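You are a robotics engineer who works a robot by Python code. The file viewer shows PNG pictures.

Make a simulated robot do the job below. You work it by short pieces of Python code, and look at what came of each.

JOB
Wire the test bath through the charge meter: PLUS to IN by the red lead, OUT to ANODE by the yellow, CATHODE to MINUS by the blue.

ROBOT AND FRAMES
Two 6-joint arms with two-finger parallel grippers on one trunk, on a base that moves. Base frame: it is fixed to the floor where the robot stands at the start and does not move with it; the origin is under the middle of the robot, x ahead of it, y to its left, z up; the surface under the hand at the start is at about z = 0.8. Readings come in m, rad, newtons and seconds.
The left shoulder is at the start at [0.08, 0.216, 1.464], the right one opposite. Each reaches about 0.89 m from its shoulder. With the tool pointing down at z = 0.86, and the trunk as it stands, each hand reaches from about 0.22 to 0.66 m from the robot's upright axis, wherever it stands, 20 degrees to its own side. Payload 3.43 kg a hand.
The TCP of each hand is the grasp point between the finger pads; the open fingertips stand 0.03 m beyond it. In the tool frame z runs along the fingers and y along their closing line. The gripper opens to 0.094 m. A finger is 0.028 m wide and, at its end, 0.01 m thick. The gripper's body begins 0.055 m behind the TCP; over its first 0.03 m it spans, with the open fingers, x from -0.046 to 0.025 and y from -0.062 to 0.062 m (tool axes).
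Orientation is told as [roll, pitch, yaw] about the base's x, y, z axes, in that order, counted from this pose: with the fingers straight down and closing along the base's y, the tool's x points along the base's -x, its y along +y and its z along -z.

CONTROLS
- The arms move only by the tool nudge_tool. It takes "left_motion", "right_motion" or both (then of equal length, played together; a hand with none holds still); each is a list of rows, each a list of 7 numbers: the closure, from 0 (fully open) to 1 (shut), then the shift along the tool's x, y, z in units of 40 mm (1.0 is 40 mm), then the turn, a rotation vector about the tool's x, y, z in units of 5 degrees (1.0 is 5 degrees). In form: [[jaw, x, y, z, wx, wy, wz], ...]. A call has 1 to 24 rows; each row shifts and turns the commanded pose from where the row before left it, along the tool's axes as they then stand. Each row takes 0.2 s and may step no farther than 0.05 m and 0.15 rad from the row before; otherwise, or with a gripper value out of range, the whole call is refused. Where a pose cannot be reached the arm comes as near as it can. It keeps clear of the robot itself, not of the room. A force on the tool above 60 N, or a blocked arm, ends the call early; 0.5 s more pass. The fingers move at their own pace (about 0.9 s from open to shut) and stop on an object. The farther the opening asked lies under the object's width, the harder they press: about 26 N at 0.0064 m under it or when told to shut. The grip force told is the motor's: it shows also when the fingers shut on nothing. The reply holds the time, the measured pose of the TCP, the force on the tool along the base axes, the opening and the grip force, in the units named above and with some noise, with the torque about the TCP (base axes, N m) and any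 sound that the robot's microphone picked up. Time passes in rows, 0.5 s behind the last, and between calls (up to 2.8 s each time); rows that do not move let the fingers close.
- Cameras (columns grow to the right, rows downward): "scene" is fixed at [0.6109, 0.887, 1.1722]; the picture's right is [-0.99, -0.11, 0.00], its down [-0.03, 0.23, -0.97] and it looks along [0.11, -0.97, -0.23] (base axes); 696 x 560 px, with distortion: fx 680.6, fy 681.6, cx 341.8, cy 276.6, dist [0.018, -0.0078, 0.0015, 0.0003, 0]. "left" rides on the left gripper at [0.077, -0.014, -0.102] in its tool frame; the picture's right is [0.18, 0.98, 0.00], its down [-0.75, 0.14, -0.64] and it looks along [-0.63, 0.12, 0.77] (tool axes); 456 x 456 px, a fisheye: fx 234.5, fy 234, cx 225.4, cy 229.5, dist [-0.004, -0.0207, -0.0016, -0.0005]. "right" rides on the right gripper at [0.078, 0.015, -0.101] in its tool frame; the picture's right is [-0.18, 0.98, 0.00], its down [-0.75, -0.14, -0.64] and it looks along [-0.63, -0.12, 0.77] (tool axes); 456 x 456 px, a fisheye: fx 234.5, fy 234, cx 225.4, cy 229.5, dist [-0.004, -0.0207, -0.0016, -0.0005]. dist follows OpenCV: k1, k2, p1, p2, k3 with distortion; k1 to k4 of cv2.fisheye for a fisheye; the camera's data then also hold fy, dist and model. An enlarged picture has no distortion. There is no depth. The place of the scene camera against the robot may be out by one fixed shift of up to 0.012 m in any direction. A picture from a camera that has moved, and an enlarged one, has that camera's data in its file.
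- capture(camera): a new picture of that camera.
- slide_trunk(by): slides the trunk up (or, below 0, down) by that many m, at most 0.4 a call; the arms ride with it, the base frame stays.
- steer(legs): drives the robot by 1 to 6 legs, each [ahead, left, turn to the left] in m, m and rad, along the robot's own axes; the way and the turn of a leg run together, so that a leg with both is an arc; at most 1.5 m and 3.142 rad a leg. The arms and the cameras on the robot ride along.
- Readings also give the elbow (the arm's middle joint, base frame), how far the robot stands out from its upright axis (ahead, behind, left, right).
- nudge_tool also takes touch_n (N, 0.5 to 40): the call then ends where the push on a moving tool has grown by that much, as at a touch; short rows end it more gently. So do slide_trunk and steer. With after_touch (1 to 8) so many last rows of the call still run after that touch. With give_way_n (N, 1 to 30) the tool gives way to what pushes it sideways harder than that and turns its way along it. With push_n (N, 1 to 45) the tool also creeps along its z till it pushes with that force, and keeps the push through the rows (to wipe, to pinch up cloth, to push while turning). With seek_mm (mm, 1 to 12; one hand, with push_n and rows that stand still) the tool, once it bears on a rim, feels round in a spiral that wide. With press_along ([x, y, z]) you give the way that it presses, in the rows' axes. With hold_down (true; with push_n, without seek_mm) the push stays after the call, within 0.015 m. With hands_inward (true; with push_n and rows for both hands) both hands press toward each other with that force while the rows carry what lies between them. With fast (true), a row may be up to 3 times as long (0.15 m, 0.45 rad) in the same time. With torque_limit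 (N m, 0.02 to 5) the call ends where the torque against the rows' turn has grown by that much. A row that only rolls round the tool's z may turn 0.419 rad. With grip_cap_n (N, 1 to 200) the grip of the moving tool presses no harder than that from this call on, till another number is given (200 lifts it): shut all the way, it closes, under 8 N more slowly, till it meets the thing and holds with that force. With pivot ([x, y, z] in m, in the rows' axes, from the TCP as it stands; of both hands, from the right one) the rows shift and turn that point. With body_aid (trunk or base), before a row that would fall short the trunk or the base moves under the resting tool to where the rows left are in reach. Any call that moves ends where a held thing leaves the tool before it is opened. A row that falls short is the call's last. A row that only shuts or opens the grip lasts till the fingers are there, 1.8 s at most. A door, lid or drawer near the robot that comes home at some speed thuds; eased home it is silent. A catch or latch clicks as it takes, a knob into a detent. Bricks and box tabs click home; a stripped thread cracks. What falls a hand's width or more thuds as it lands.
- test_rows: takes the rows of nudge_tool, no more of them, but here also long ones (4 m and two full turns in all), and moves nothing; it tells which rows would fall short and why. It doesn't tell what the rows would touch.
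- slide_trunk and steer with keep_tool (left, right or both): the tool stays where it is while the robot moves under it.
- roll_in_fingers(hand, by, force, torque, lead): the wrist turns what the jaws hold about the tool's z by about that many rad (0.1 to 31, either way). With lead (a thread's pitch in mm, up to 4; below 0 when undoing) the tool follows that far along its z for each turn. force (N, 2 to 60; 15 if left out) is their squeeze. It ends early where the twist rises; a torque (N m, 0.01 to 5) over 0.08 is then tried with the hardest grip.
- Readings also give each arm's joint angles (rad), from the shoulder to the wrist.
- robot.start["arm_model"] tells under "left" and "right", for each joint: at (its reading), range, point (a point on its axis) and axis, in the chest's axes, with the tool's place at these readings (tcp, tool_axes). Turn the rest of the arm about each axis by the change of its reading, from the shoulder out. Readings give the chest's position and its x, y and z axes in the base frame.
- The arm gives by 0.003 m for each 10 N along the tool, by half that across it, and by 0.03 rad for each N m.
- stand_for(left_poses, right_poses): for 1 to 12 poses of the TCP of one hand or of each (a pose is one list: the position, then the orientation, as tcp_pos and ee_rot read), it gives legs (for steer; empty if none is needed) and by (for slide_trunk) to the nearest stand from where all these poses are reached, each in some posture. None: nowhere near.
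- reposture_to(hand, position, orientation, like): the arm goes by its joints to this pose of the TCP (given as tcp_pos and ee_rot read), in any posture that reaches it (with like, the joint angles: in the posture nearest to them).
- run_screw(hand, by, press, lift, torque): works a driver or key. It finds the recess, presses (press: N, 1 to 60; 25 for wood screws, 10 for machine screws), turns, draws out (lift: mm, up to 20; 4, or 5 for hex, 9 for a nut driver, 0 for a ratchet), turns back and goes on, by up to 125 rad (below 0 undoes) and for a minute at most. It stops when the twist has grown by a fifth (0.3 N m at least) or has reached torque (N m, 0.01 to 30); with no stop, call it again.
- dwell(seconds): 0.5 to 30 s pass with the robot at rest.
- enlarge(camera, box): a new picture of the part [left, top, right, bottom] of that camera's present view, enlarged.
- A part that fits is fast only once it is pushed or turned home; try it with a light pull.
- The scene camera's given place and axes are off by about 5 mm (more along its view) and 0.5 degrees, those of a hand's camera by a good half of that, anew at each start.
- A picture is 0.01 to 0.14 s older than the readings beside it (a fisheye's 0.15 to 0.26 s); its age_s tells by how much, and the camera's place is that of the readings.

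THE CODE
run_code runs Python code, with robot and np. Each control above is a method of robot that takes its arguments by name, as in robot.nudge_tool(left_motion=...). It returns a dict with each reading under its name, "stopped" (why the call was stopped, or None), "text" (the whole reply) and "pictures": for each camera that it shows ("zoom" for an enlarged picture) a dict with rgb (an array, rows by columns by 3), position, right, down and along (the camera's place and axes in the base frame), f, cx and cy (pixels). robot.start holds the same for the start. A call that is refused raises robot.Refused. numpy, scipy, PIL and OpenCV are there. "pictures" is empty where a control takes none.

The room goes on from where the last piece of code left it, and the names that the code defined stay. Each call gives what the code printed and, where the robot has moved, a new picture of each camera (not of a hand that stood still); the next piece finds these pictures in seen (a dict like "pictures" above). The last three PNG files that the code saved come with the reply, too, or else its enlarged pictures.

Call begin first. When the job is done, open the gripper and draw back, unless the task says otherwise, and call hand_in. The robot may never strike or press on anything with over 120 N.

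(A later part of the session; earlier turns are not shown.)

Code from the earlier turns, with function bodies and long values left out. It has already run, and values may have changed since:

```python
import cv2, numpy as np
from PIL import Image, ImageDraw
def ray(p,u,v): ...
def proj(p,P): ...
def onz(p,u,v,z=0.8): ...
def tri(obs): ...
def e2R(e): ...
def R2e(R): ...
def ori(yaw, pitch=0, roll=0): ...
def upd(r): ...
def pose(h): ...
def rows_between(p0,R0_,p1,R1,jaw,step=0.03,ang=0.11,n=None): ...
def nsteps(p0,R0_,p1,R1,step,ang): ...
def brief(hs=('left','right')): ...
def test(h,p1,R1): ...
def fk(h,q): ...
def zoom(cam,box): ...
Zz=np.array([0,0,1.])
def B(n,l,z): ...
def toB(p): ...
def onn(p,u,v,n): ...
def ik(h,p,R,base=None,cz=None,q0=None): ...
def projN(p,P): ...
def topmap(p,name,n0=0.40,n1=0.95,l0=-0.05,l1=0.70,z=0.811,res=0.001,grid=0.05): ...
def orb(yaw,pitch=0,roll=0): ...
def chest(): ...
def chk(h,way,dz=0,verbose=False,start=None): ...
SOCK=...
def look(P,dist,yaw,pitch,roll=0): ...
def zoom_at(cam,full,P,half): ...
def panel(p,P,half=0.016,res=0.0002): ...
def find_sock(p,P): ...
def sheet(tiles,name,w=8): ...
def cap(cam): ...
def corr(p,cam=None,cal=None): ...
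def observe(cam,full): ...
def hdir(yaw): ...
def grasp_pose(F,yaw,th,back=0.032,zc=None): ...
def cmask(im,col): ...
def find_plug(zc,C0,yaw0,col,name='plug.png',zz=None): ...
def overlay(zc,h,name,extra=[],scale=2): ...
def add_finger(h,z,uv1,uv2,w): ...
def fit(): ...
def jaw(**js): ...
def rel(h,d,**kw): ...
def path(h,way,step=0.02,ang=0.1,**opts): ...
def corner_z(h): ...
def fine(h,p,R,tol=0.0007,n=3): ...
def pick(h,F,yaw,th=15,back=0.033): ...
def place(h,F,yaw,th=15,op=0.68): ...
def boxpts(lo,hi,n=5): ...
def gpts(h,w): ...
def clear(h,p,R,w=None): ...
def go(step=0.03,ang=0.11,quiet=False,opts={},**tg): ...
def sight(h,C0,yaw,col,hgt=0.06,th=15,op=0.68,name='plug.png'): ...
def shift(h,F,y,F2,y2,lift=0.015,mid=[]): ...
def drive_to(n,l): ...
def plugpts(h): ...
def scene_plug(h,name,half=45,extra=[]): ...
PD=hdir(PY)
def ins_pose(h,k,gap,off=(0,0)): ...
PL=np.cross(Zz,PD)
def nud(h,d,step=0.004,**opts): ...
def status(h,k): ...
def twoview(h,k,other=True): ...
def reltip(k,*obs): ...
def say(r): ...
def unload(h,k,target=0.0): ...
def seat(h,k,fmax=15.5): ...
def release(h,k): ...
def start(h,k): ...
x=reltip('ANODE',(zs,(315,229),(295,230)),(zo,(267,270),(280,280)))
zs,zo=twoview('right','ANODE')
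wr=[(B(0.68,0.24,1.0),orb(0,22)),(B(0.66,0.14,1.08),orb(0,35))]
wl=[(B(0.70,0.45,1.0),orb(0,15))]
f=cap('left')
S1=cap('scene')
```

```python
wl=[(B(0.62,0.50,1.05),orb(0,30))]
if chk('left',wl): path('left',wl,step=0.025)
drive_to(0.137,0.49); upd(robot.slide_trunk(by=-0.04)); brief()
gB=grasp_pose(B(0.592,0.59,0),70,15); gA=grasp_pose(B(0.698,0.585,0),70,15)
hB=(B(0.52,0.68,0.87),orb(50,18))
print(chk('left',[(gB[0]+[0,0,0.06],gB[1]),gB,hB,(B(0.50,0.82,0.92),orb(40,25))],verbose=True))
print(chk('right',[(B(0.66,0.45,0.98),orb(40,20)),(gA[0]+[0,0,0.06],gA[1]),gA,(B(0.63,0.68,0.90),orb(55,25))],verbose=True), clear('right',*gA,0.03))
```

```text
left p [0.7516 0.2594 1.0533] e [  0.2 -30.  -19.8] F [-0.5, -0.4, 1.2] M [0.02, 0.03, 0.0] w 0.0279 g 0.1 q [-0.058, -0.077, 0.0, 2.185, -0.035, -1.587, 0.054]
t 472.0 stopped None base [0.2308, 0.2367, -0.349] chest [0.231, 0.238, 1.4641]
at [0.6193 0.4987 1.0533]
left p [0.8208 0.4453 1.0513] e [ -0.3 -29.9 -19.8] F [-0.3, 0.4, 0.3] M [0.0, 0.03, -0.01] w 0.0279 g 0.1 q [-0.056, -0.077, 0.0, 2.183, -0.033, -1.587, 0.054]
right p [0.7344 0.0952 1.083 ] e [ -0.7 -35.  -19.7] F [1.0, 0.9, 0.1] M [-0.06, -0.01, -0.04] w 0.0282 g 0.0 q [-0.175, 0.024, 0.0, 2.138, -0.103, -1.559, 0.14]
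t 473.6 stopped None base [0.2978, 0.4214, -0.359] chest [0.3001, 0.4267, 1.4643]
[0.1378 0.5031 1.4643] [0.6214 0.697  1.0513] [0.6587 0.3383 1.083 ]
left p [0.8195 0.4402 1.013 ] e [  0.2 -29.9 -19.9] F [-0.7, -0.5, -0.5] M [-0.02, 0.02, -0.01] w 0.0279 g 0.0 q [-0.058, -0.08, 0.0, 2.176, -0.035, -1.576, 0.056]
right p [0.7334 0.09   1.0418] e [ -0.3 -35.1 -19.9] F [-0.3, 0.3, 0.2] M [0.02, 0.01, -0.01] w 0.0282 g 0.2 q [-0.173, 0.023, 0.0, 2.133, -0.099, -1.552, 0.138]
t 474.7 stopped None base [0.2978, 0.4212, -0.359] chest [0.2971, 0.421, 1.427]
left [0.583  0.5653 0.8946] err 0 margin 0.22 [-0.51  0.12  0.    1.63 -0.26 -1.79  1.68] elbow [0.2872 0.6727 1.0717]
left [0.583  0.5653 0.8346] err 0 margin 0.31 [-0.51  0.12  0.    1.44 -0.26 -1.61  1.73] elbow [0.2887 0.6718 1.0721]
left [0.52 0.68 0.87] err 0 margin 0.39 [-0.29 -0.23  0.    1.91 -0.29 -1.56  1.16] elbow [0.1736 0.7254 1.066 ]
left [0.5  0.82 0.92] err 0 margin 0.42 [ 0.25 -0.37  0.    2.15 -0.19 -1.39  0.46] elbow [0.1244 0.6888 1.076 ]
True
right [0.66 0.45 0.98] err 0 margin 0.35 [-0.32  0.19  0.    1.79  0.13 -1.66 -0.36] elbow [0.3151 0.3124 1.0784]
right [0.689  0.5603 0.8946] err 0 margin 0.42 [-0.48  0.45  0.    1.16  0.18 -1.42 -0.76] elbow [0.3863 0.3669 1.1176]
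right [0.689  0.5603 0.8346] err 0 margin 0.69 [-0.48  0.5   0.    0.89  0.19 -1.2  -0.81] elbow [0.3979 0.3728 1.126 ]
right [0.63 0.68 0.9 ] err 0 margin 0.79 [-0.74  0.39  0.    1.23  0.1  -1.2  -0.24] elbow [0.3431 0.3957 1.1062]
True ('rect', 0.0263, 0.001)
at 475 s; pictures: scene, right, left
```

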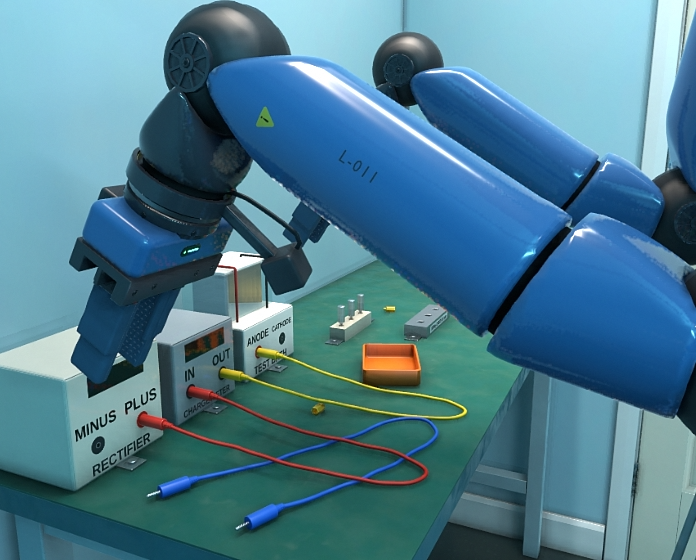

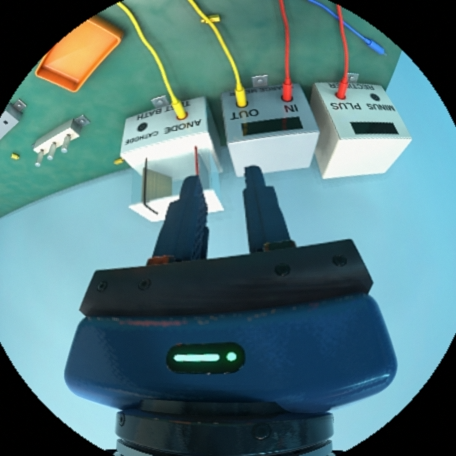

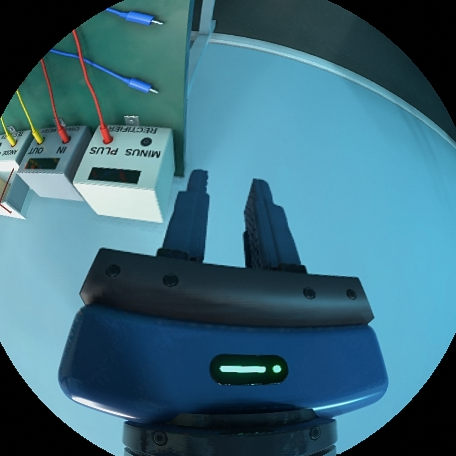

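```python
F,y=sight('left',B(0.586,0.575,0),70,'blue')
```

```text
clear ('rect', 0.1335, 0.001)
left p [0.7368 0.3321 0.8936] e [ -0.1 -15.   50.1] F [0.4, 0.0, 0.4] M [0.02, -0.01, 0.0] w 0.0298 g 0.0 q [-0.518, 0.115, 0.0, 1.635, -0.264, -1.787, 1.693]
t 477.9 stopped None base [0.2978, 0.4213, -0.359] chest [0.2975, 0.421, 1.427]
at [0.5807 0.562  0.8936]
blue centre [0.5847 0.5752 0.807 ] yaw 70.2 len 39.0 wid 12.5
at 478 s; pictures: scene, left, plug.png
```

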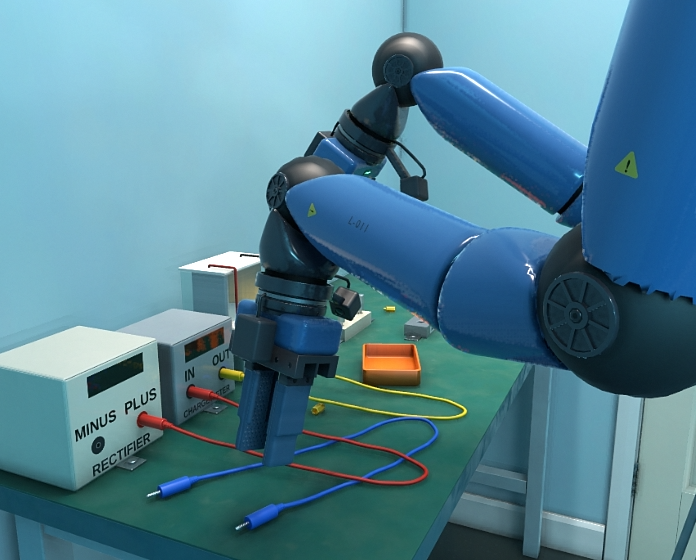

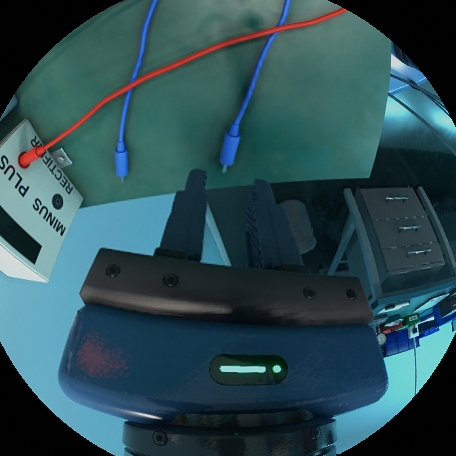

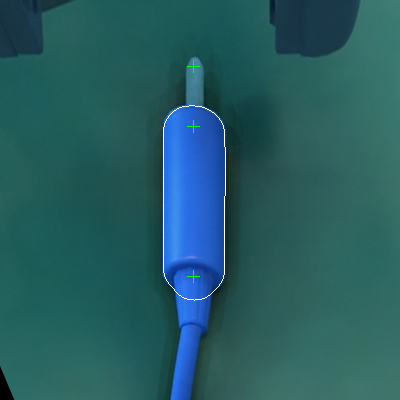

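```python
if pick('left',F,y,back=0.034):
    rel('left',[0,0,0.012],quiet=True,step=0.006)
    way=[(B(0.53,0.585,0.85),orb(75,15)),(B(0.475,0.59,0.852),orb(75,15))]
    if chk('left',way,verbose=True): path('left',way,step=0.01)
```

```text
touch: True corner z 0.8 [0.0, 0.0, 1.2]
left p [0.7365 0.3334 0.8332] e [ -0.3 -15.2  50.5] F [0.4, -0.4, 0.2] M [-0.01, 0.0, 0.01] w 0.0112 g 26.3 q [-0.518, 0.117, 0.0, 1.443, -0.262, -1.602, 1.752]
t 486.2 stopped None base [0.2978, 0.4213, -0.359] chest [0.2973, 0.4214, 1.4265]
corner z 0.8006
(array([-0.02  ,  0.    ,  0.0326]), array([-0.9648,  0.    ,  0.2629]))
left [0.53  0.585 0.85 ] err 0 margin 0.3 [-0.53 -0.03  0.    1.66 -0.25 -1.71  1.82] elbow [0.2423 0.6979 1.0635]
left [0.475 0.59  0.852] err 0 margin 0.28 [-0.61 -0.16  0.    1.81 -0.25 -1.73  1.9 ] elbow [0.2013 0.7245 1.0631]
left p [0.6453 0.3964 0.8535] e [ -0.1 -15.1  54.9] F [-0.3, -0.6, -0.3] M [0.0, 0.0, 0.03] w 0.0112 g 26.1 q [-0.611, -0.168, 0.0, 1.817, -0.25, -1.737, 1.894]
t 490.3 stopped None base [0.2978, 0.4214, -0.359] chest [0.2973, 0.4215, 1.4265]
at [0.4729 0.5916 0.8535]
at 490 s; pictures: scene, left
```

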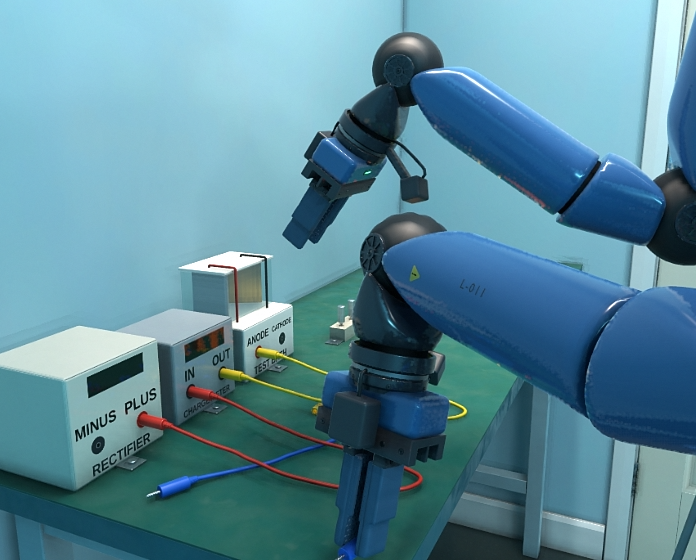

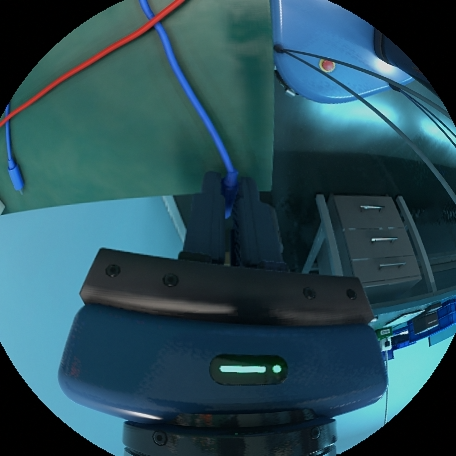

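```python
way=[(B(0.475,0.60,0.86),orb(75,2))]
if chk('left',way,verbose=True): path('left',way,step=0.01,ang=0.06)
way=[(B(0.67,0.45,0.99),orb(40,20))]
if chk('right',way): path('right',way,step=0.02)
F,y=sight('right',B(0.691,0.568,0),69,'blue')
```

```text
left [0.475 0.6   0.86 ] err 0 margin 0.3 [-0.43 -0.21  0.    1.9  -0.03 -1.69  1.74] elbow [0.1835 0.7285 1.0645]
left p [0.652  0.4033 0.86  ] e [ 0.1 -2.2 55.5] F [0.1, 0.6, -0.1] M [-0.01, 0.02, 0.01] w 0.0112 g 25.4 q [-0.428, -0.204, 0.0, 1.892, -0.035, -1.696, 1.745]
t 491.3 stopped None base [0.2978, 0.4213, -0.359] chest [0.2973, 0.4215, 1.4265]
at [0.4768 0.6003 0.86  ]
right p [0.7849 0.1965 0.9896] e [  0.1 -19.8  20.2] F [-0.1, -0.2, 0.7] M [0.03, -0.02, 0.02] w 0.0282 g 0.0 q [-0.309, 0.229, 0.0, 1.778, 0.134, -1.684, -0.361]
t 493.3 stopped None base [0.2978, 0.4214, -0.359] chest [0.2978, 0.4216, 1.4265]
at [0.6719 0.4508 0.9896]
clear ('rect', 0.029, 0.001)
right p [0.8318 0.2904 0.8945] e [ -0.1 -15.4  49.3] F [0.5, -0.3, 0.1] M [0.0, 0.01, 0.01] w 0.0301 g 0.1 q [-0.473, 0.422, 0.0, 1.206, 0.178, -1.431, -0.75]
t 495.3 stopped None base [0.2977, 0.4213, -0.359] chest [0.2972, 0.4214, 1.4265]
at [0.6843 0.555  0.8945]
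blue centre [0.6912 0.5695 0.807 ] yaw 64.7 len 39.5 wid 12.8
at 496 s; pictures: scene, right, left, plug.png
```

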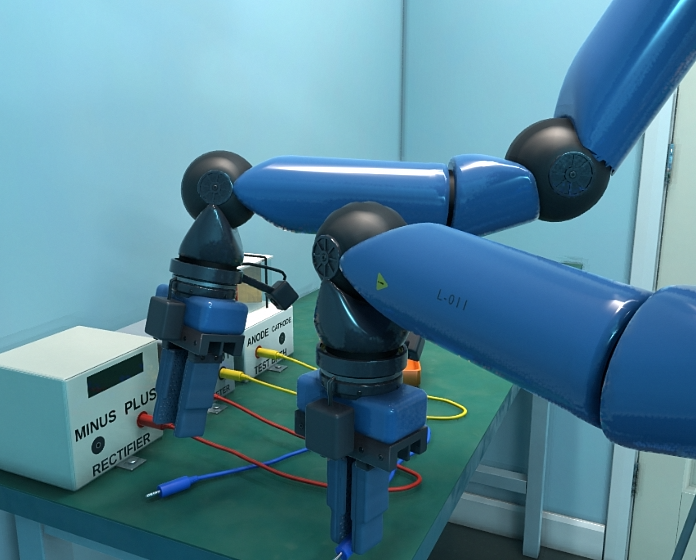

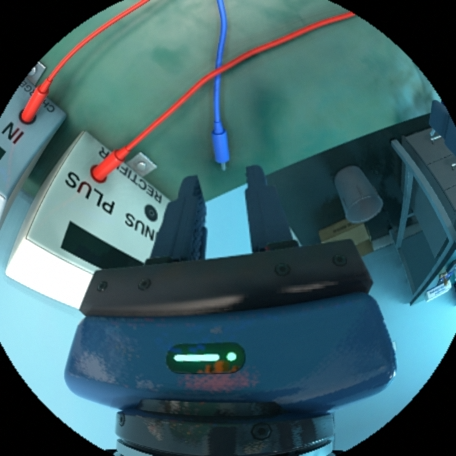

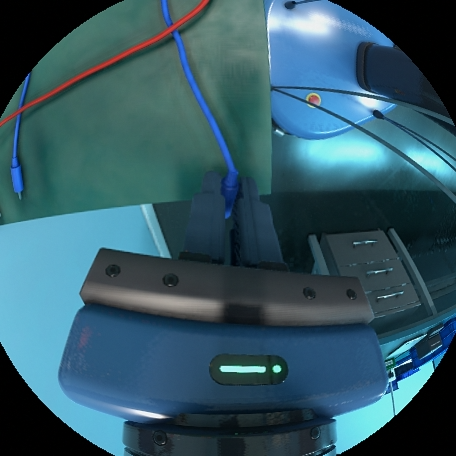

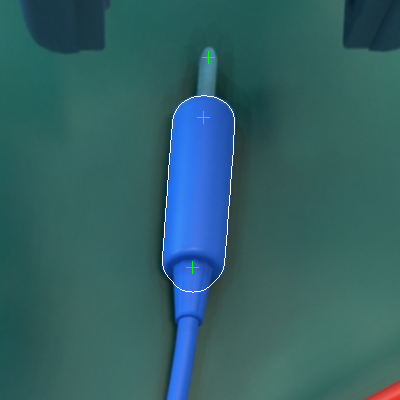

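```python
if pick('right',F,y,back=0.033):
    rel('right',[0,0,0.012],quiet=True,step=0.006)
    wl=[(B(0.465,0.70,0.865),orb(75,8))]; wr=[(B(0.665,0.665,0.853),orb(65,18))]
    if chk('left',wl,verbose=True) and chk('right',wr,verbose=True): go(left=wl[0],right=wr[0],step=0.008)
```

```text
touch: True corner z 0.7996 [0.1, 0.5, 0.7]
right p [0.8351 0.293  0.8327] e [ -0.4 -14.8  45.1] F [0.7, -0.7, -0.3] M [0.01, -0.03, 0.01] w 0.011 g 26.0 q [-0.485, 0.469, 0.0, 0.934, 0.162, -1.197, -0.696]
t 503.7 stopped None base [0.2978, 0.4213, -0.359] chest [0.2973, 0.4215, 1.4265]
corner z 0.8001
(array([-0.0195,  0.    ,  0.0317]), array([-0.9669,  0.    ,  0.2552]))
left [0.465 0.7   0.865] err 0 margin 0.32 [-0.16 -0.32  0.    1.99 -0.14 -1.66  1.46] elbow [0.1422 0.7249 1.0707]
right [0.665 0.665 0.853] err 0 margin 0.77 [-0.66  0.58  0.    0.8   0.16 -1.11 -0.53] elbow [0.3968 0.4213 1.1439]
left p [0.6737 0.5006 0.8644] e [ 0.1 -8.1 55.5] F [-0.7, 0.4, -0.2] M [0.01, -0.01, 0.03] w 0.0112 g 26.3 q [-0.162, -0.318, 0.0, 1.993, -0.141, -1.665, 1.47]
right p [0.8505 0.4024 0.8538] e [  0.2 -18.   44.8] F [0.5, -0.1, -0.4] M [0.0, 0.01, 0.01] w 0.0109 g 25.7 q [-0.667, 0.578, 0.0, 0.808, 0.159, -1.108, -0.518]
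t 508.0 stopped None base [0.2978, 0.4214, -0.359] chest [0.2975, 0.4217, 1.4265]
at 508 s; pictures: scene, right, left
```

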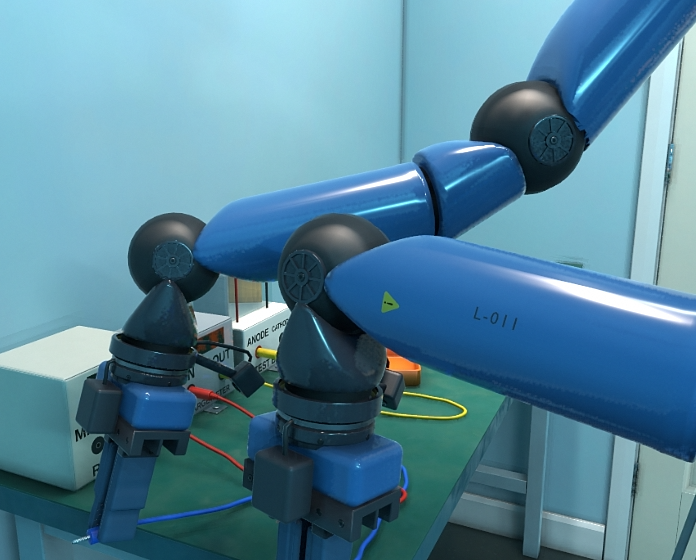

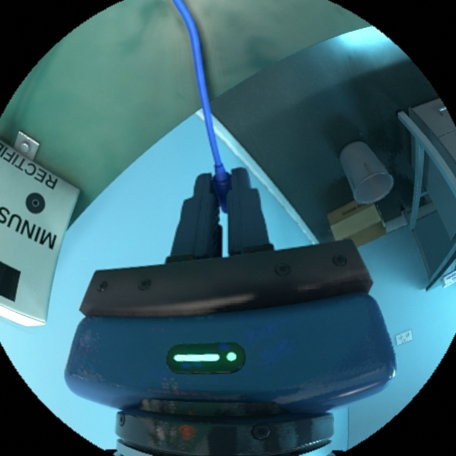

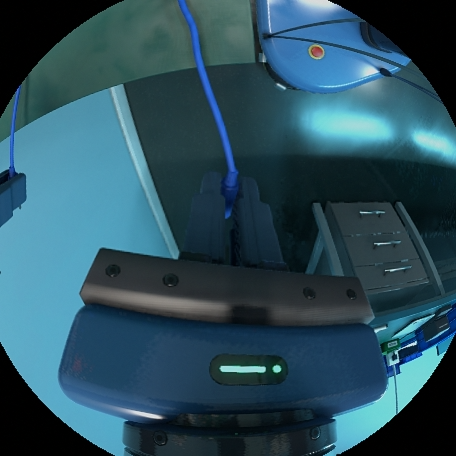

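```python
wl=[(B(0.45,0.81,0.875),orb(70,12)),(B(0.47,0.81,0.94),orb(55,15))]; wr=[(B(0.645,0.765,0.865),orb(65,24)),(B(0.665,0.735,0.93),orb(50,22))]
if chk('left',wl,verbose=True) and chk('right',wr,verbose=True):
    go(left=wl[0],right=wr[0],step=0.008); Image.fromarray(cap('scene')['rgb']).save('a.png')
    go(left=wl[1],right=wr[1],step=0.01)
```

```text
left [0.45  0.81  0.875] err 0 margin 0.37 [ 0.27 -0.37  0.    2.05 -0.17 -1.57  0.95] elbow [0.1263 0.6881 1.0751]
left [0.47 0.81 0.94] err 0 margin 0.32 [ 0.25 -0.34  0.    2.23 -0.17 -1.69  0.68] elbow [0.1355 0.6923 1.0726]
right [0.645 0.765 0.865] err 0 margin 0.4 [-0.81  0.79  0.    0.43  0.18 -0.83 -0.43] elbow [0.4116 0.4845 1.1969]
right [0.665 0.735 0.93 ] err 0 margin 0.73 [-0.79  0.64  0.    0.94  0.04 -1.19 -0.1 ] elbow [0.3895 0.4533 1.157 ]
left p [0.6971 0.6094 0.8744] e [  0.  -11.7  49.8] F [-0.6, 0.9, 0.5] M [-0.01, 0.0, 0.0] w 0.0112 g 25.7 q [0.276, -0.367, 0.0, 2.054, -0.166, -1.569, 0.941]
right p [0.8654 0.4984 0.8665] e [  0.1 -23.9  45.4] F [0.1, 1.0, -1.2] M [0.0, 0.01, 0.01] w 0.0109 g 25.4 q [-0.808, 0.764, 0.0, 0.478, 0.18, -0.853, -0.429]
t 511.5 stopped None base [0.2978, 0.4214, -0.359] chest [0.2974, 0.4216, 1.4265]
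left p [0.7185 0.6029 0.9417] e [  0.1 -15.2  35.4] F [0.8, -0.6, -0.5] M [0.01, -0.03, 0.01] w 0.0112 g 26.1 q [0.25, -0.333, 0.0, 2.232, -0.176, -1.696, 0.682]
right p [0.8732 0.4653 0.9298] e [  0.2 -22.6  30. ] F [-0.1, -0.1, -0.4] M [-0.01, -0.02, 0.0] w 0.0109 g 25.6 q [-0.787, 0.625, 0.0, 0.951, 0.038, -1.183, -0.098]
t 513.5 stopped None base [0.2978, 0.4213, -0.359] chest [0.2974, 0.4214, 1.4265]
at 513 s; pictures: scene, right, left, a.png
```

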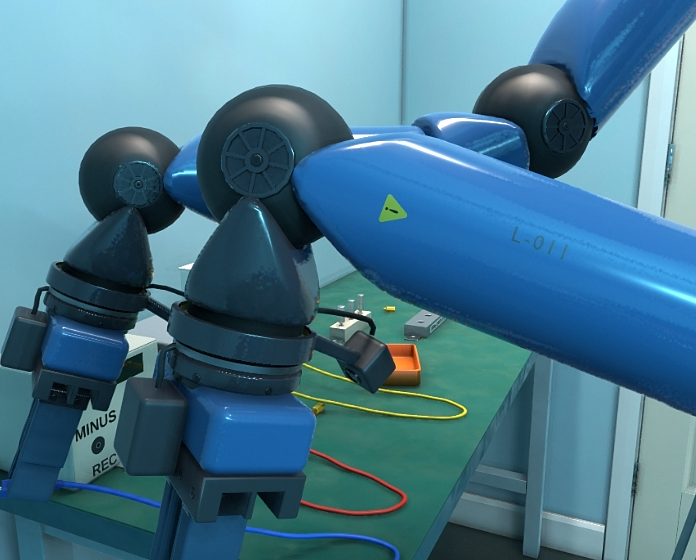

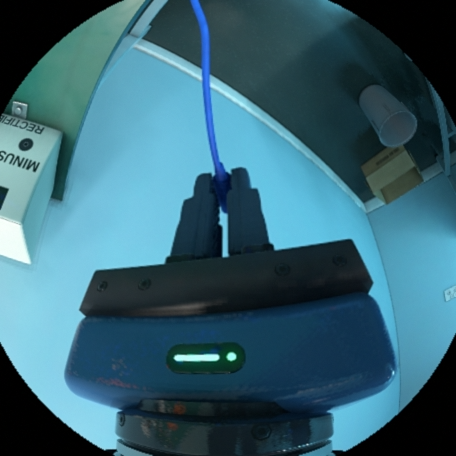

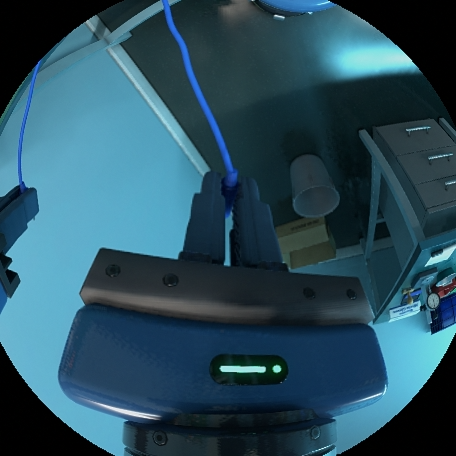

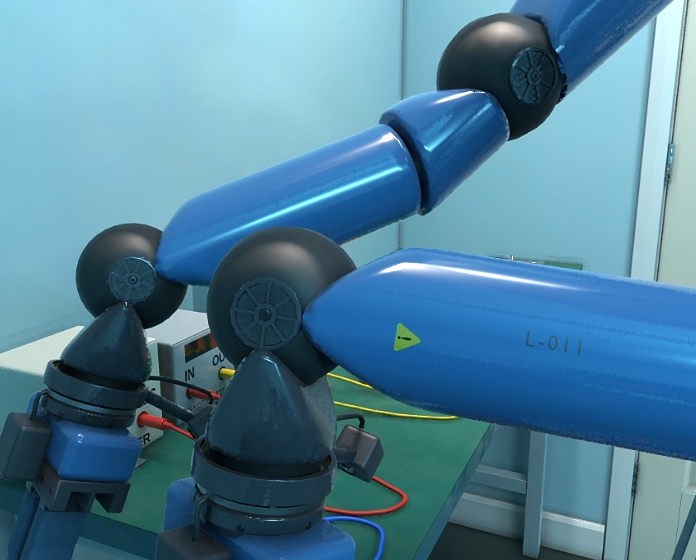

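```python
wl=[(B(0.56,0.83,1.04),orb(30,30)),(B(0.65,0.80,1.13),orb(5,42)),(B(0.67,0.66,1.14),orb(0,42))]
wr=[(B(0.69,0.66,1.04),orb(30,30)),(B(0.68,0.56,1.13),orb(5,42)),(B(0.67,0.36,1.14),orb(0,42))]
print([round(float(np.linalg.norm(a[0]-b[0])),3) for a,b in zip(wl,wr)],clear('right',*wr[0]))
if chk('left',wl,verbose=True) and chk('right',wr,verbose=True):
    for a,b in zip(wl[:2],wr[:2]): go(left=a,right=b,step=0.015,ang=0.07)
    upd(robot.slide_trunk(by=0.04))
    go(left=(wl[2][0]+[0,0,0.03],wl[2][1]),right=(wr[2][0]+[0,0,0.03],wr[2][1]),step=0.015)
    drive_to(0.138,0.395)
```

```text
[0.214, 0.242, 0.3] ('rect', 0.1205, 0.206)
left [0.56 0.83 1.04] err 0 margin 0.23 [ 0.27 -0.15  0.    2.34 -0.13 -1.68  0.22] elbow [0.2006 0.7075 1.0629]
left [0.65 0.8  1.13] err 0 margin 0.21 [ 0.26  0.08  0.    2.34  0.11 -1.69 -0.11] elbow [0.283  0.7288 1.0686]
left [0.67 0.66 1.14] err 0 margin 0.22 [-0.16  0.14  0.    2.31 -0.11 -1.72  0.11] elbow [0.3035 0.6981 1.0728]
right [0.69 0.66 1.04] err 0 margin 0.54 [-0.71  0.48  0.    1.5  -0.09 -1.47  0.17] elbow [0.3684 0.4111 1.1229]
right [0.68 0.56 1.13] err 0 margin 0.36 [-0.69  0.36  0.    1.94 -0.39 -1.65  0.44] elbow [0.3398 0.3824 1.0998]
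right [0.67 0.36 1.14] err 0 margin 0.29 [-0.25  0.16  0.    2.28 -0.16 -1.72  0.16] elbow [0.3057 0.3035 1.0746]
left p [0.8057 0.593  1.0413] e [  0.2 -29.8  10.1] F [-0.1, 0.0, -1.1] M [-0.02, -0.01, 0.0] w 0.0112 g 26.1 q [0.271, -0.155, 0.0, 2.349, -0.131, -1.688, 0.209]
right p [0.875  0.388  1.0382] e [ -0.5 -29.9  10.6] F [0.2, 0.0, -0.2] M [-0.01, 0.03, -0.02] w 0.0109 g 26.2 q [-0.716, 0.487, 0.0, 1.492, -0.098, -1.466, 0.164]
t 515.9 stopped None base [0.2978, 0.4213, -0.359] chest [0.2975, 0.4214, 1.4265]
left p [0.8857 0.5308 1.1284] e [ -0.1 -42.4 -14.8] F [-0.2, 0.6, -0.1] M [0.01, 0.04, -0.02] w 0.0112 g 26.2 q [0.26, 0.082, 0.0, 2.332, 0.113, -1.679, -0.11]
right p [0.8289 0.2964 1.1297] e [  0.4 -41.9 -15.1] F [-0.3, -0.4, -0.6] M [0.03, 0.01, -0.02] w 0.0109 g 25.9 q [-0.691, 0.354, 0.0, 1.943, -0.382, -1.651, 0.436]
t 518.4 stopped None base [0.2978, 0.4213, -0.359] chest [0.2975, 0.4212, 1.4265]
left p [0.8513 0.3924 1.1711] e [ -0.2 -41.9 -20.1] F [-0.2, -0.6, -0.5] M [-0.01, -0.02, -0.04] w 0.0112 g 26.0 q [-0.155, 0.12, 0.0, 2.302, -0.105, -1.696, 0.106]
right p [0.7519 0.114  1.1699] e [ -0.2 -41.8 -19.6] F [-0.3, -0.6, 0.3] M [-0.03, 0.0, -0.02] w 0.0109 g 26.1 q [-0.265, 0.136, 0.0, 2.274, -0.173, -1.693, 0.169]
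t 523.2 stopped None base [0.2978, 0.4213, -0.359] chest [0.2973, 0.4206, 1.4656]
left p [0.8148 0.2933 1.173 ] e [  0.1 -41.8 -19.9] F [-0.2, -0.6, -0.9] M [-0.02, 0.0, 0.0] w 0.0112 g 26.1 q [-0.155, 0.119, 0.0, 2.302, -0.105, -1.695, 0.106]
right p [0.7141 0.0155 1.1699] e [ -0.1 -41.8 -19.7] F [0.8, 0.3, -0.4] M [0.01, -0.02, -0.03] w 0.0109 g 25.6 q [-0.265, 0.136, 0.0, 2.274, -0.173, -1.693, 0.169]
t 525.2 stopped None base [0.2606, 0.3209, -0.354] chest [0.2602, 0.3202, 1.4664]
[0.1364 0.3894 1.4664] [0.6673 0.552  1.173 ] [0.6666 0.2565 1.1699]
at 525 s; pictures: scene, right, left
```

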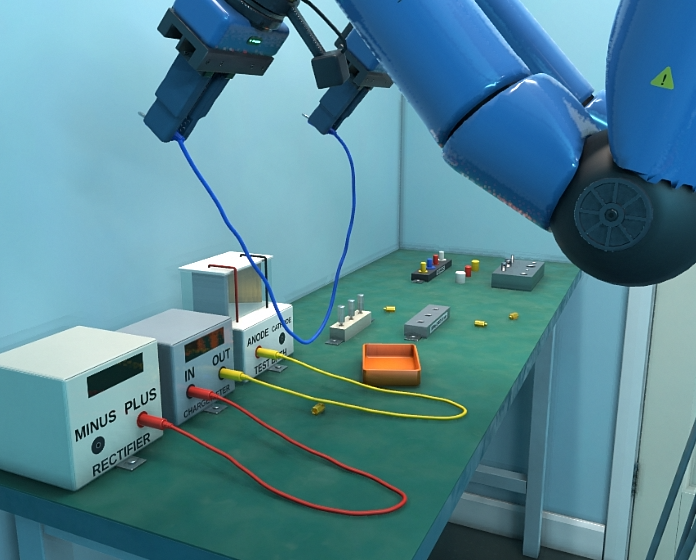

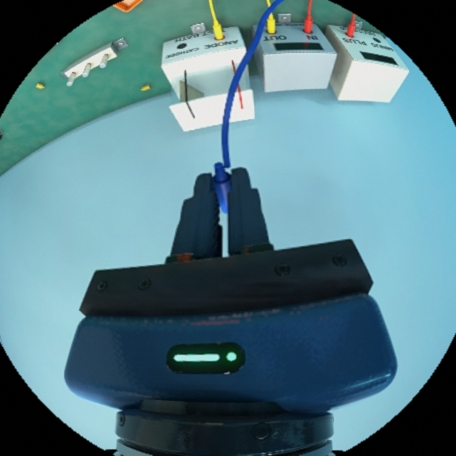

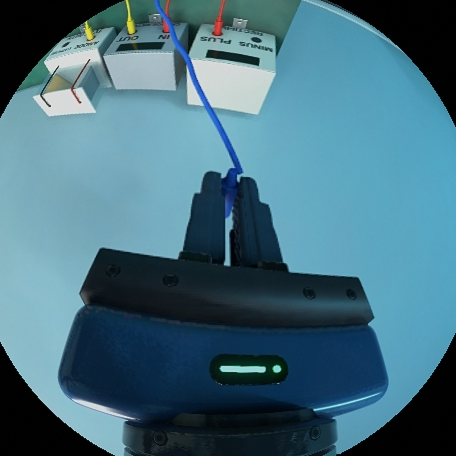

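```python
za=zoom('left',[190,130,280,220]); zb=zoom('right',[180,130,270,220]); Image.fromarray(np.hstack([za['rgb'],zb['rgb']])).save('c.png')
zl=scene_plug('left','a.png',50); zr=scene_plug('right','b.png',45)
```

```text
at 526 s; pictures: c.png, a.png, b.png
```

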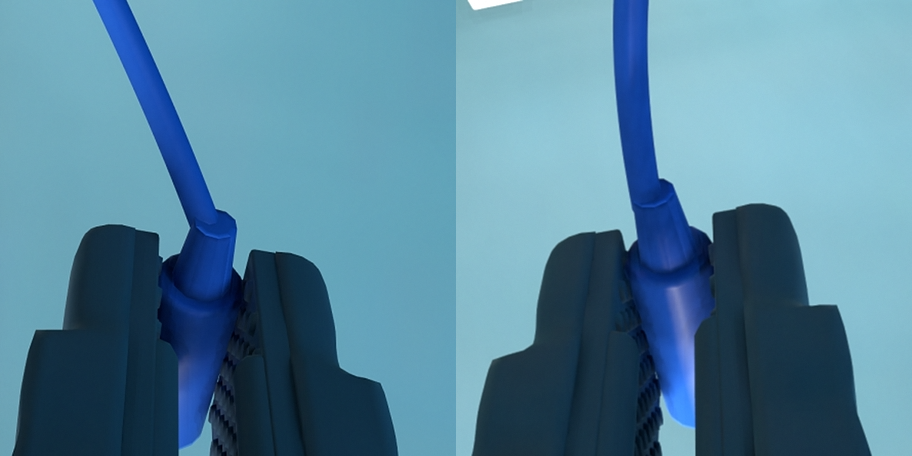

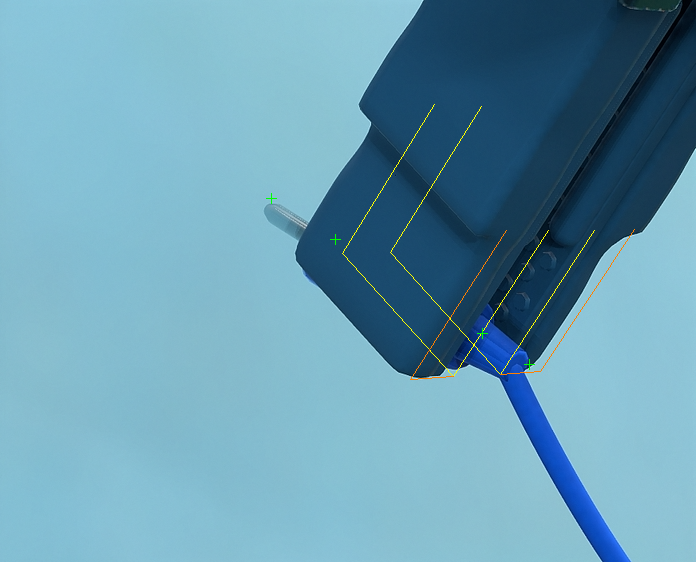

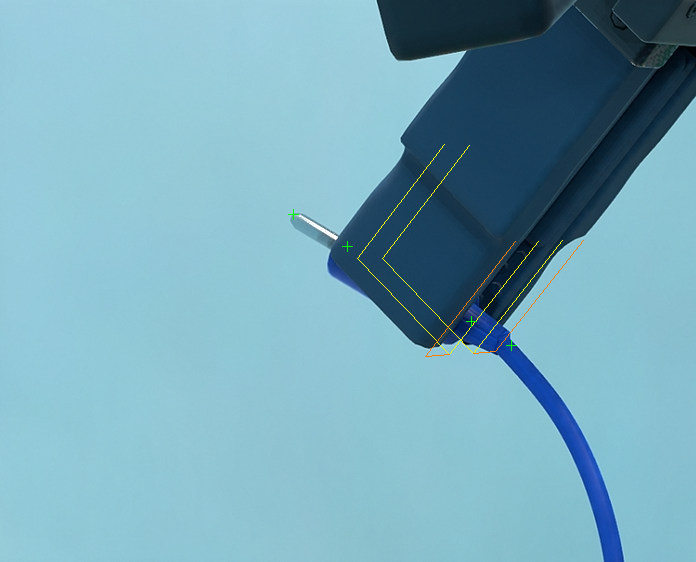

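```python
wl=[(B(0.63,0.57,1.09),orb(0,34)),(B(0.645,0.565,1.02),orb(0,25))]; wr=[(B(0.63,0.215,1.09),orb(0,34)),(B(0.645,0.21,1.02),orb(0,25))]
if chk('left',wl) and chk('right',wr):
    for a,b in zip(wl,wr): go(left=a,right=b,step=0.012,ang=0.05)
```

```text
left p [0.7877 0.3242 1.0876] e [ -0.1 -34.2 -20. ] F [0.5, -0.7, 0.4] M [0.01, 0.02, 0.01] w 0.0112 g 26.3 q [-0.108, -0.045, 0.0, 2.244, -0.061, -1.602, 0.089]
right p [ 0.6659 -0.0108  1.0897] e [ -0.1 -34.1 -19.5] F [-0.6, -0.7, -0.1] M [-0.01, 0.0, 0.0] w 0.0109 g 26.4 q [-0.14, -0.033, 0.0, 2.236, -0.073, -1.611, 0.103]
t 528.8 stopped None base [0.2608, 0.3214, -0.354] chest [0.2622, 0.3223, 1.4648]
left p [0.7996 0.3138 1.0221] e [  0.  -24.9 -19.6] F [-0.3, -0.1, 0.6] M [0.01, 0.01, -0.01] w 0.0112 g 25.6 q [-0.115, 0.012, 0.0, 2.011, -0.052, -1.59, 0.115]
right p [ 0.6795 -0.0206  1.0191] e [ -0.1 -25.1 -20.3] F [-0.3, -0.1, -0.8] M [0.02, -0.01, -0.03] w 0.0109 g 25.9 q [-0.11, 0.014, 0.0, 1.998, -0.045, -1.578, 0.099]
t 530.5 stopped None base [0.2608, 0.3214, -0.354] chest [0.2624, 0.3218, 1.4641]
at 531 s; pictures: scene, right, left
```

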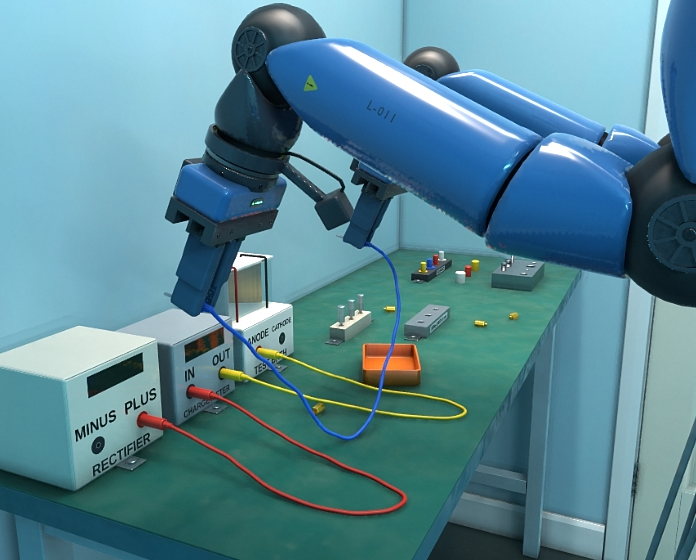

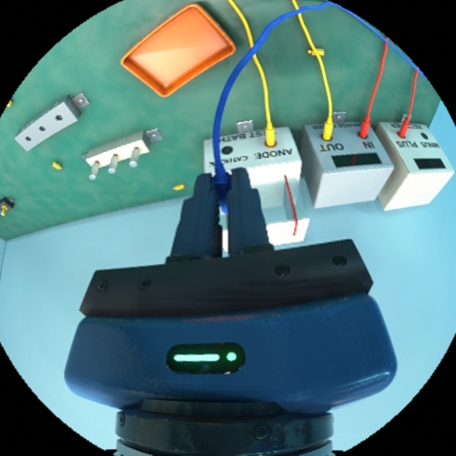

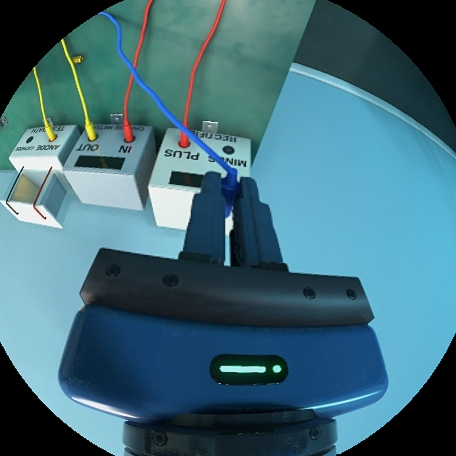

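```python
wl=[(B(0.59,0.565,1.035),orb(0,27)),(B(0.59,0.56,1.005),orb(0,23)),(B(0.64,0.55,0.98),orb(-5,22))]; wr=[(B(0.59,0.21,1.035),orb(0,27)),(B(0.59,0.21,1.005),orb(0,23)),(B(0.66,0.208,0.95),orb(0,18))]
if chk('left',wl) and chk('right',wr):
    for a,b in zip(wl,wr): go(left=a,right=b,step=0.01,ang=0.05,quiet=True)
    brief()
```

```text
left p [0.7885 0.2994 0.9793] e [  0.2 -22.2 -24.4] F [0.4, 0.4, -0.5] M [-0.01, 0.02, -0.01] w 0.0112 g 26.1 q [-0.143, 0.002, 0.0, 1.899, -0.03, -1.515, 0.066]
right p [ 0.692  -0.0275  0.9485] e [  0.1 -18.  -19.9] F [-0.4, 0.7, 0.4] M [0.02, 0.05, 0.02] w 0.0109 g 25.8 q [-0.091, 0.079, 0.0, 1.723, -0.024, -1.485, 0.082]
t 536.1 stopped None base [0.2608, 0.3214, -0.354] chest [0.2606, 0.3224, 1.4659]
at 536 s; pictures: scene, right, left
```

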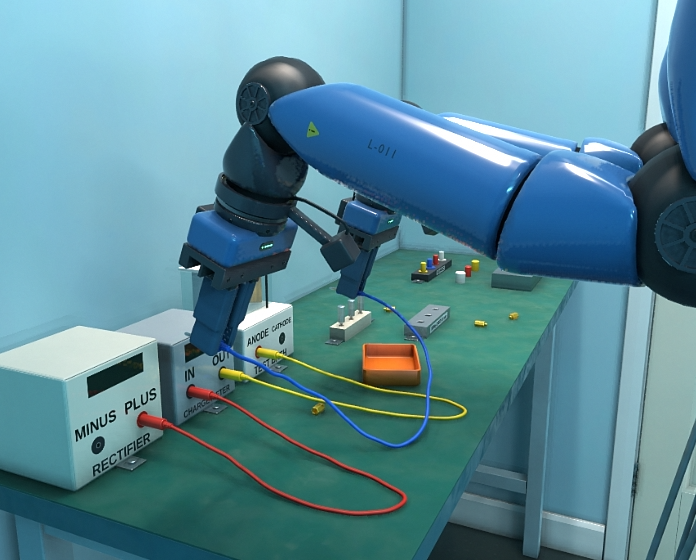

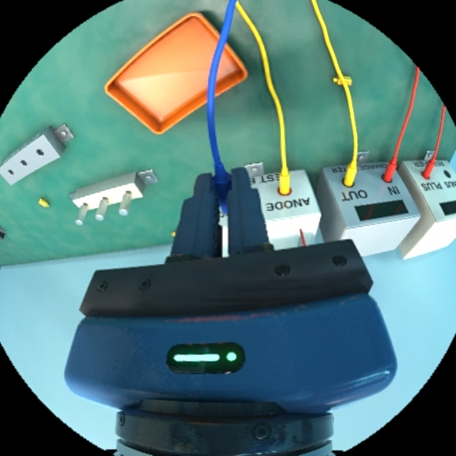

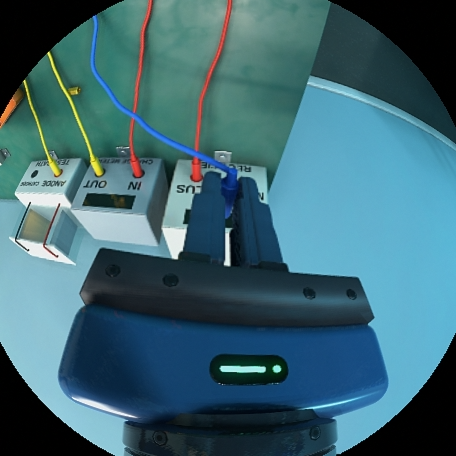

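```python
pi,Ri=ins_pose('right','CATHODE',0.034); print(clear('right',pi,Ri),clear('right',*ins_pose('right','CATHODE',-0.002)))
wl=[(B(0.675,0.54,0.975),orb(-12,21)),(B(0.69,0.53,0.975),orb(-18,20))]; wr=[(B(0.70,0.206,0.905),orb(1,16)),(pi,Ri)]
print(clear('left',*wl[1]))
if chk('right',wr+[ins_pose('right','CATHODE',-0.012)]) and chk('left',wl):
    for a,b in zip(wl,wr): go(left=a,right=b,step=0.01,ang=0.05,quiet=True)
    fine('right',pi,Ri); nud('right',PD*0.014); upd(robot.dwell(seconds=0.6)); status('right','CATHODE'); zs,zo=twoview('right','CATHODE')
```

```text
('tray', 0.0308, 0.029) ('bath', 0.0014, 0.029)
('rect', 0.0673, 0.141)
tip along/left/up mm [-6.7 -1.   2.1] F along/left/up [ 0.3  0.5 -0.2] w 0.0109
a.png [338.5 224.3] a.png [296.7 233.2] 
b.png [266.5 255.6] b.png [307.8 271. ]
at 543 s; pictures: scene, right, left, a.png, b.png
```

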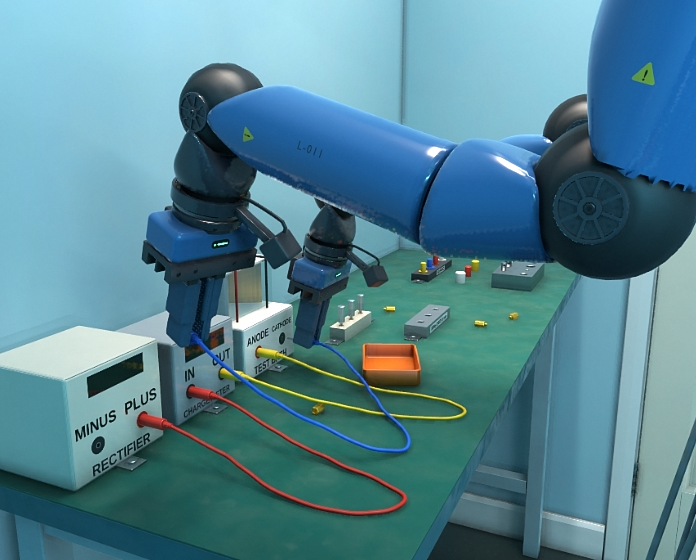

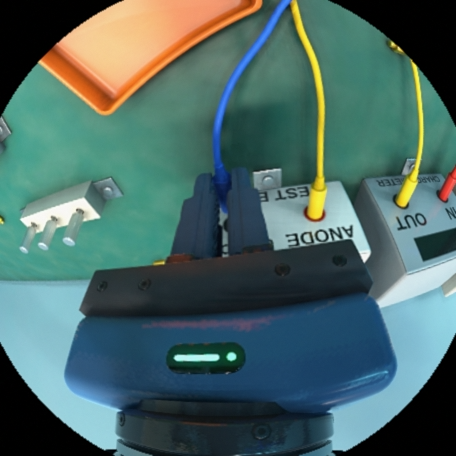

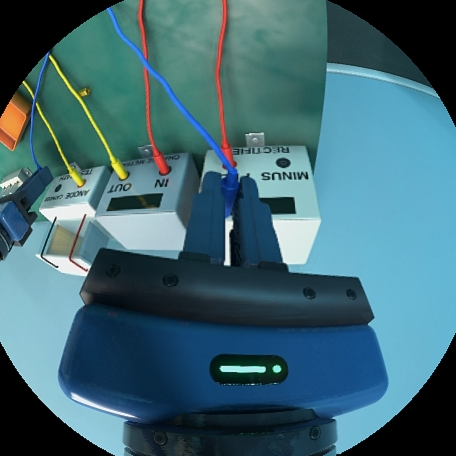

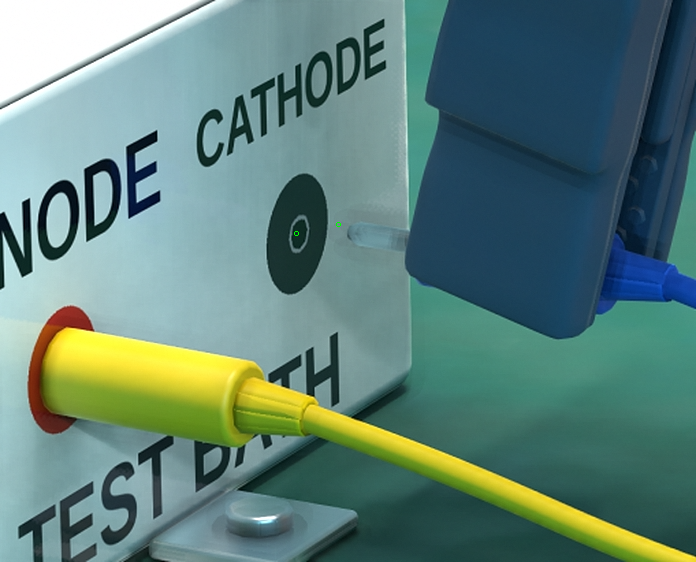

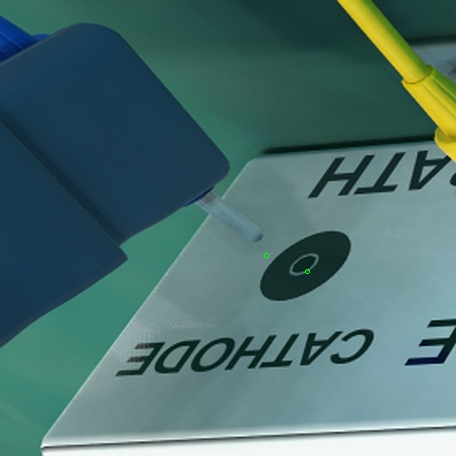

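```python
x=reltip('CATHODE',(zs,(358,233),(299,233)),(zo,(256,234),(305,264)))
zc=corr(zs); s0=proj(zc,SOCK['CATHODE']); J=np.stack([(proj(zc,SOCK['CATHODE']+v*0.001)-s0) for v in(PD,PL,Zz)],1)
for al in(-8,-9,-10,-11): print(al,np.linalg.solve(J[:,1:],np.array([59,0.])-J[:,0]*al))
for i in range(4): upd(robot.dwell(seconds=1.0)); status('right','CATHODE')
```

```text
tip along/left/up mm [-10.62   1.     1.85] res [-0.15  0.01 -0.11 -0.07]
-8 [-3.727   0.0325]
-9 [-2.0308  0.6984]
-10 [-0.3346  1.3642]
-11 [1.3616 2.0301]
tip along/left/up mm [-6.8 -1.   2.1] F along/left/up [-0.9  0.5  0.2] w 0.0109
tip along/left/up mm [-6.8 -1.   2.1] F along/left/up [-0.9 -0.4  0.3] w 0.0109
tip along/left/up mm [-6.8 -1.   2.1] F along/left/up [ 0.5  0.6 -0.3] w 0.0109
tip along/left/up mm [-6.8 -1.   2.1] F along/left/up [ 0.6  0.2 -0.2] w 0.0109
at 547 s; pictures: scene
```

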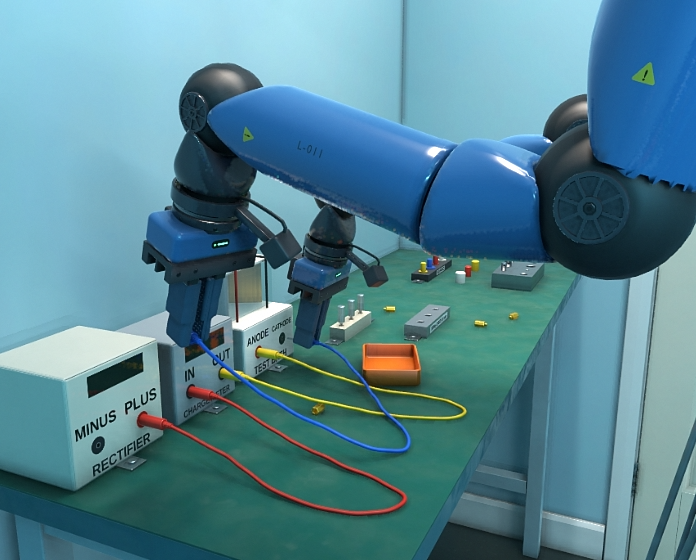

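```python
nud('right',(PD*5.7-Zz*1.4)*0.001,step=0.002); upd(robot.dwell(seconds=0.6)); status('right','CATHODE'); zs,zo=twoview('right','CATHODE')
fr=cap('right'); zr=zoom_at('right',fr,SOCK['CATHODE']-0.012*PD,26); F,d=plugpts('right'); overlay(corr(zr),'right','c.png',[F,F+0.014*d,SOCK['CATHODE']],scale=1)
```

```text
tip along/left/up mm [ 1.2 -0.7  0.3] F along/left/up [-0.6 -0.2  0. ] w 0.0109
a.png [292.3 228.9] a.png [296.7 233.2] 
b.png [310.1 276.7] b.png [308.4 271.3]
at 549 s; pictures: scene, right, a.png, b.png, c.png
```

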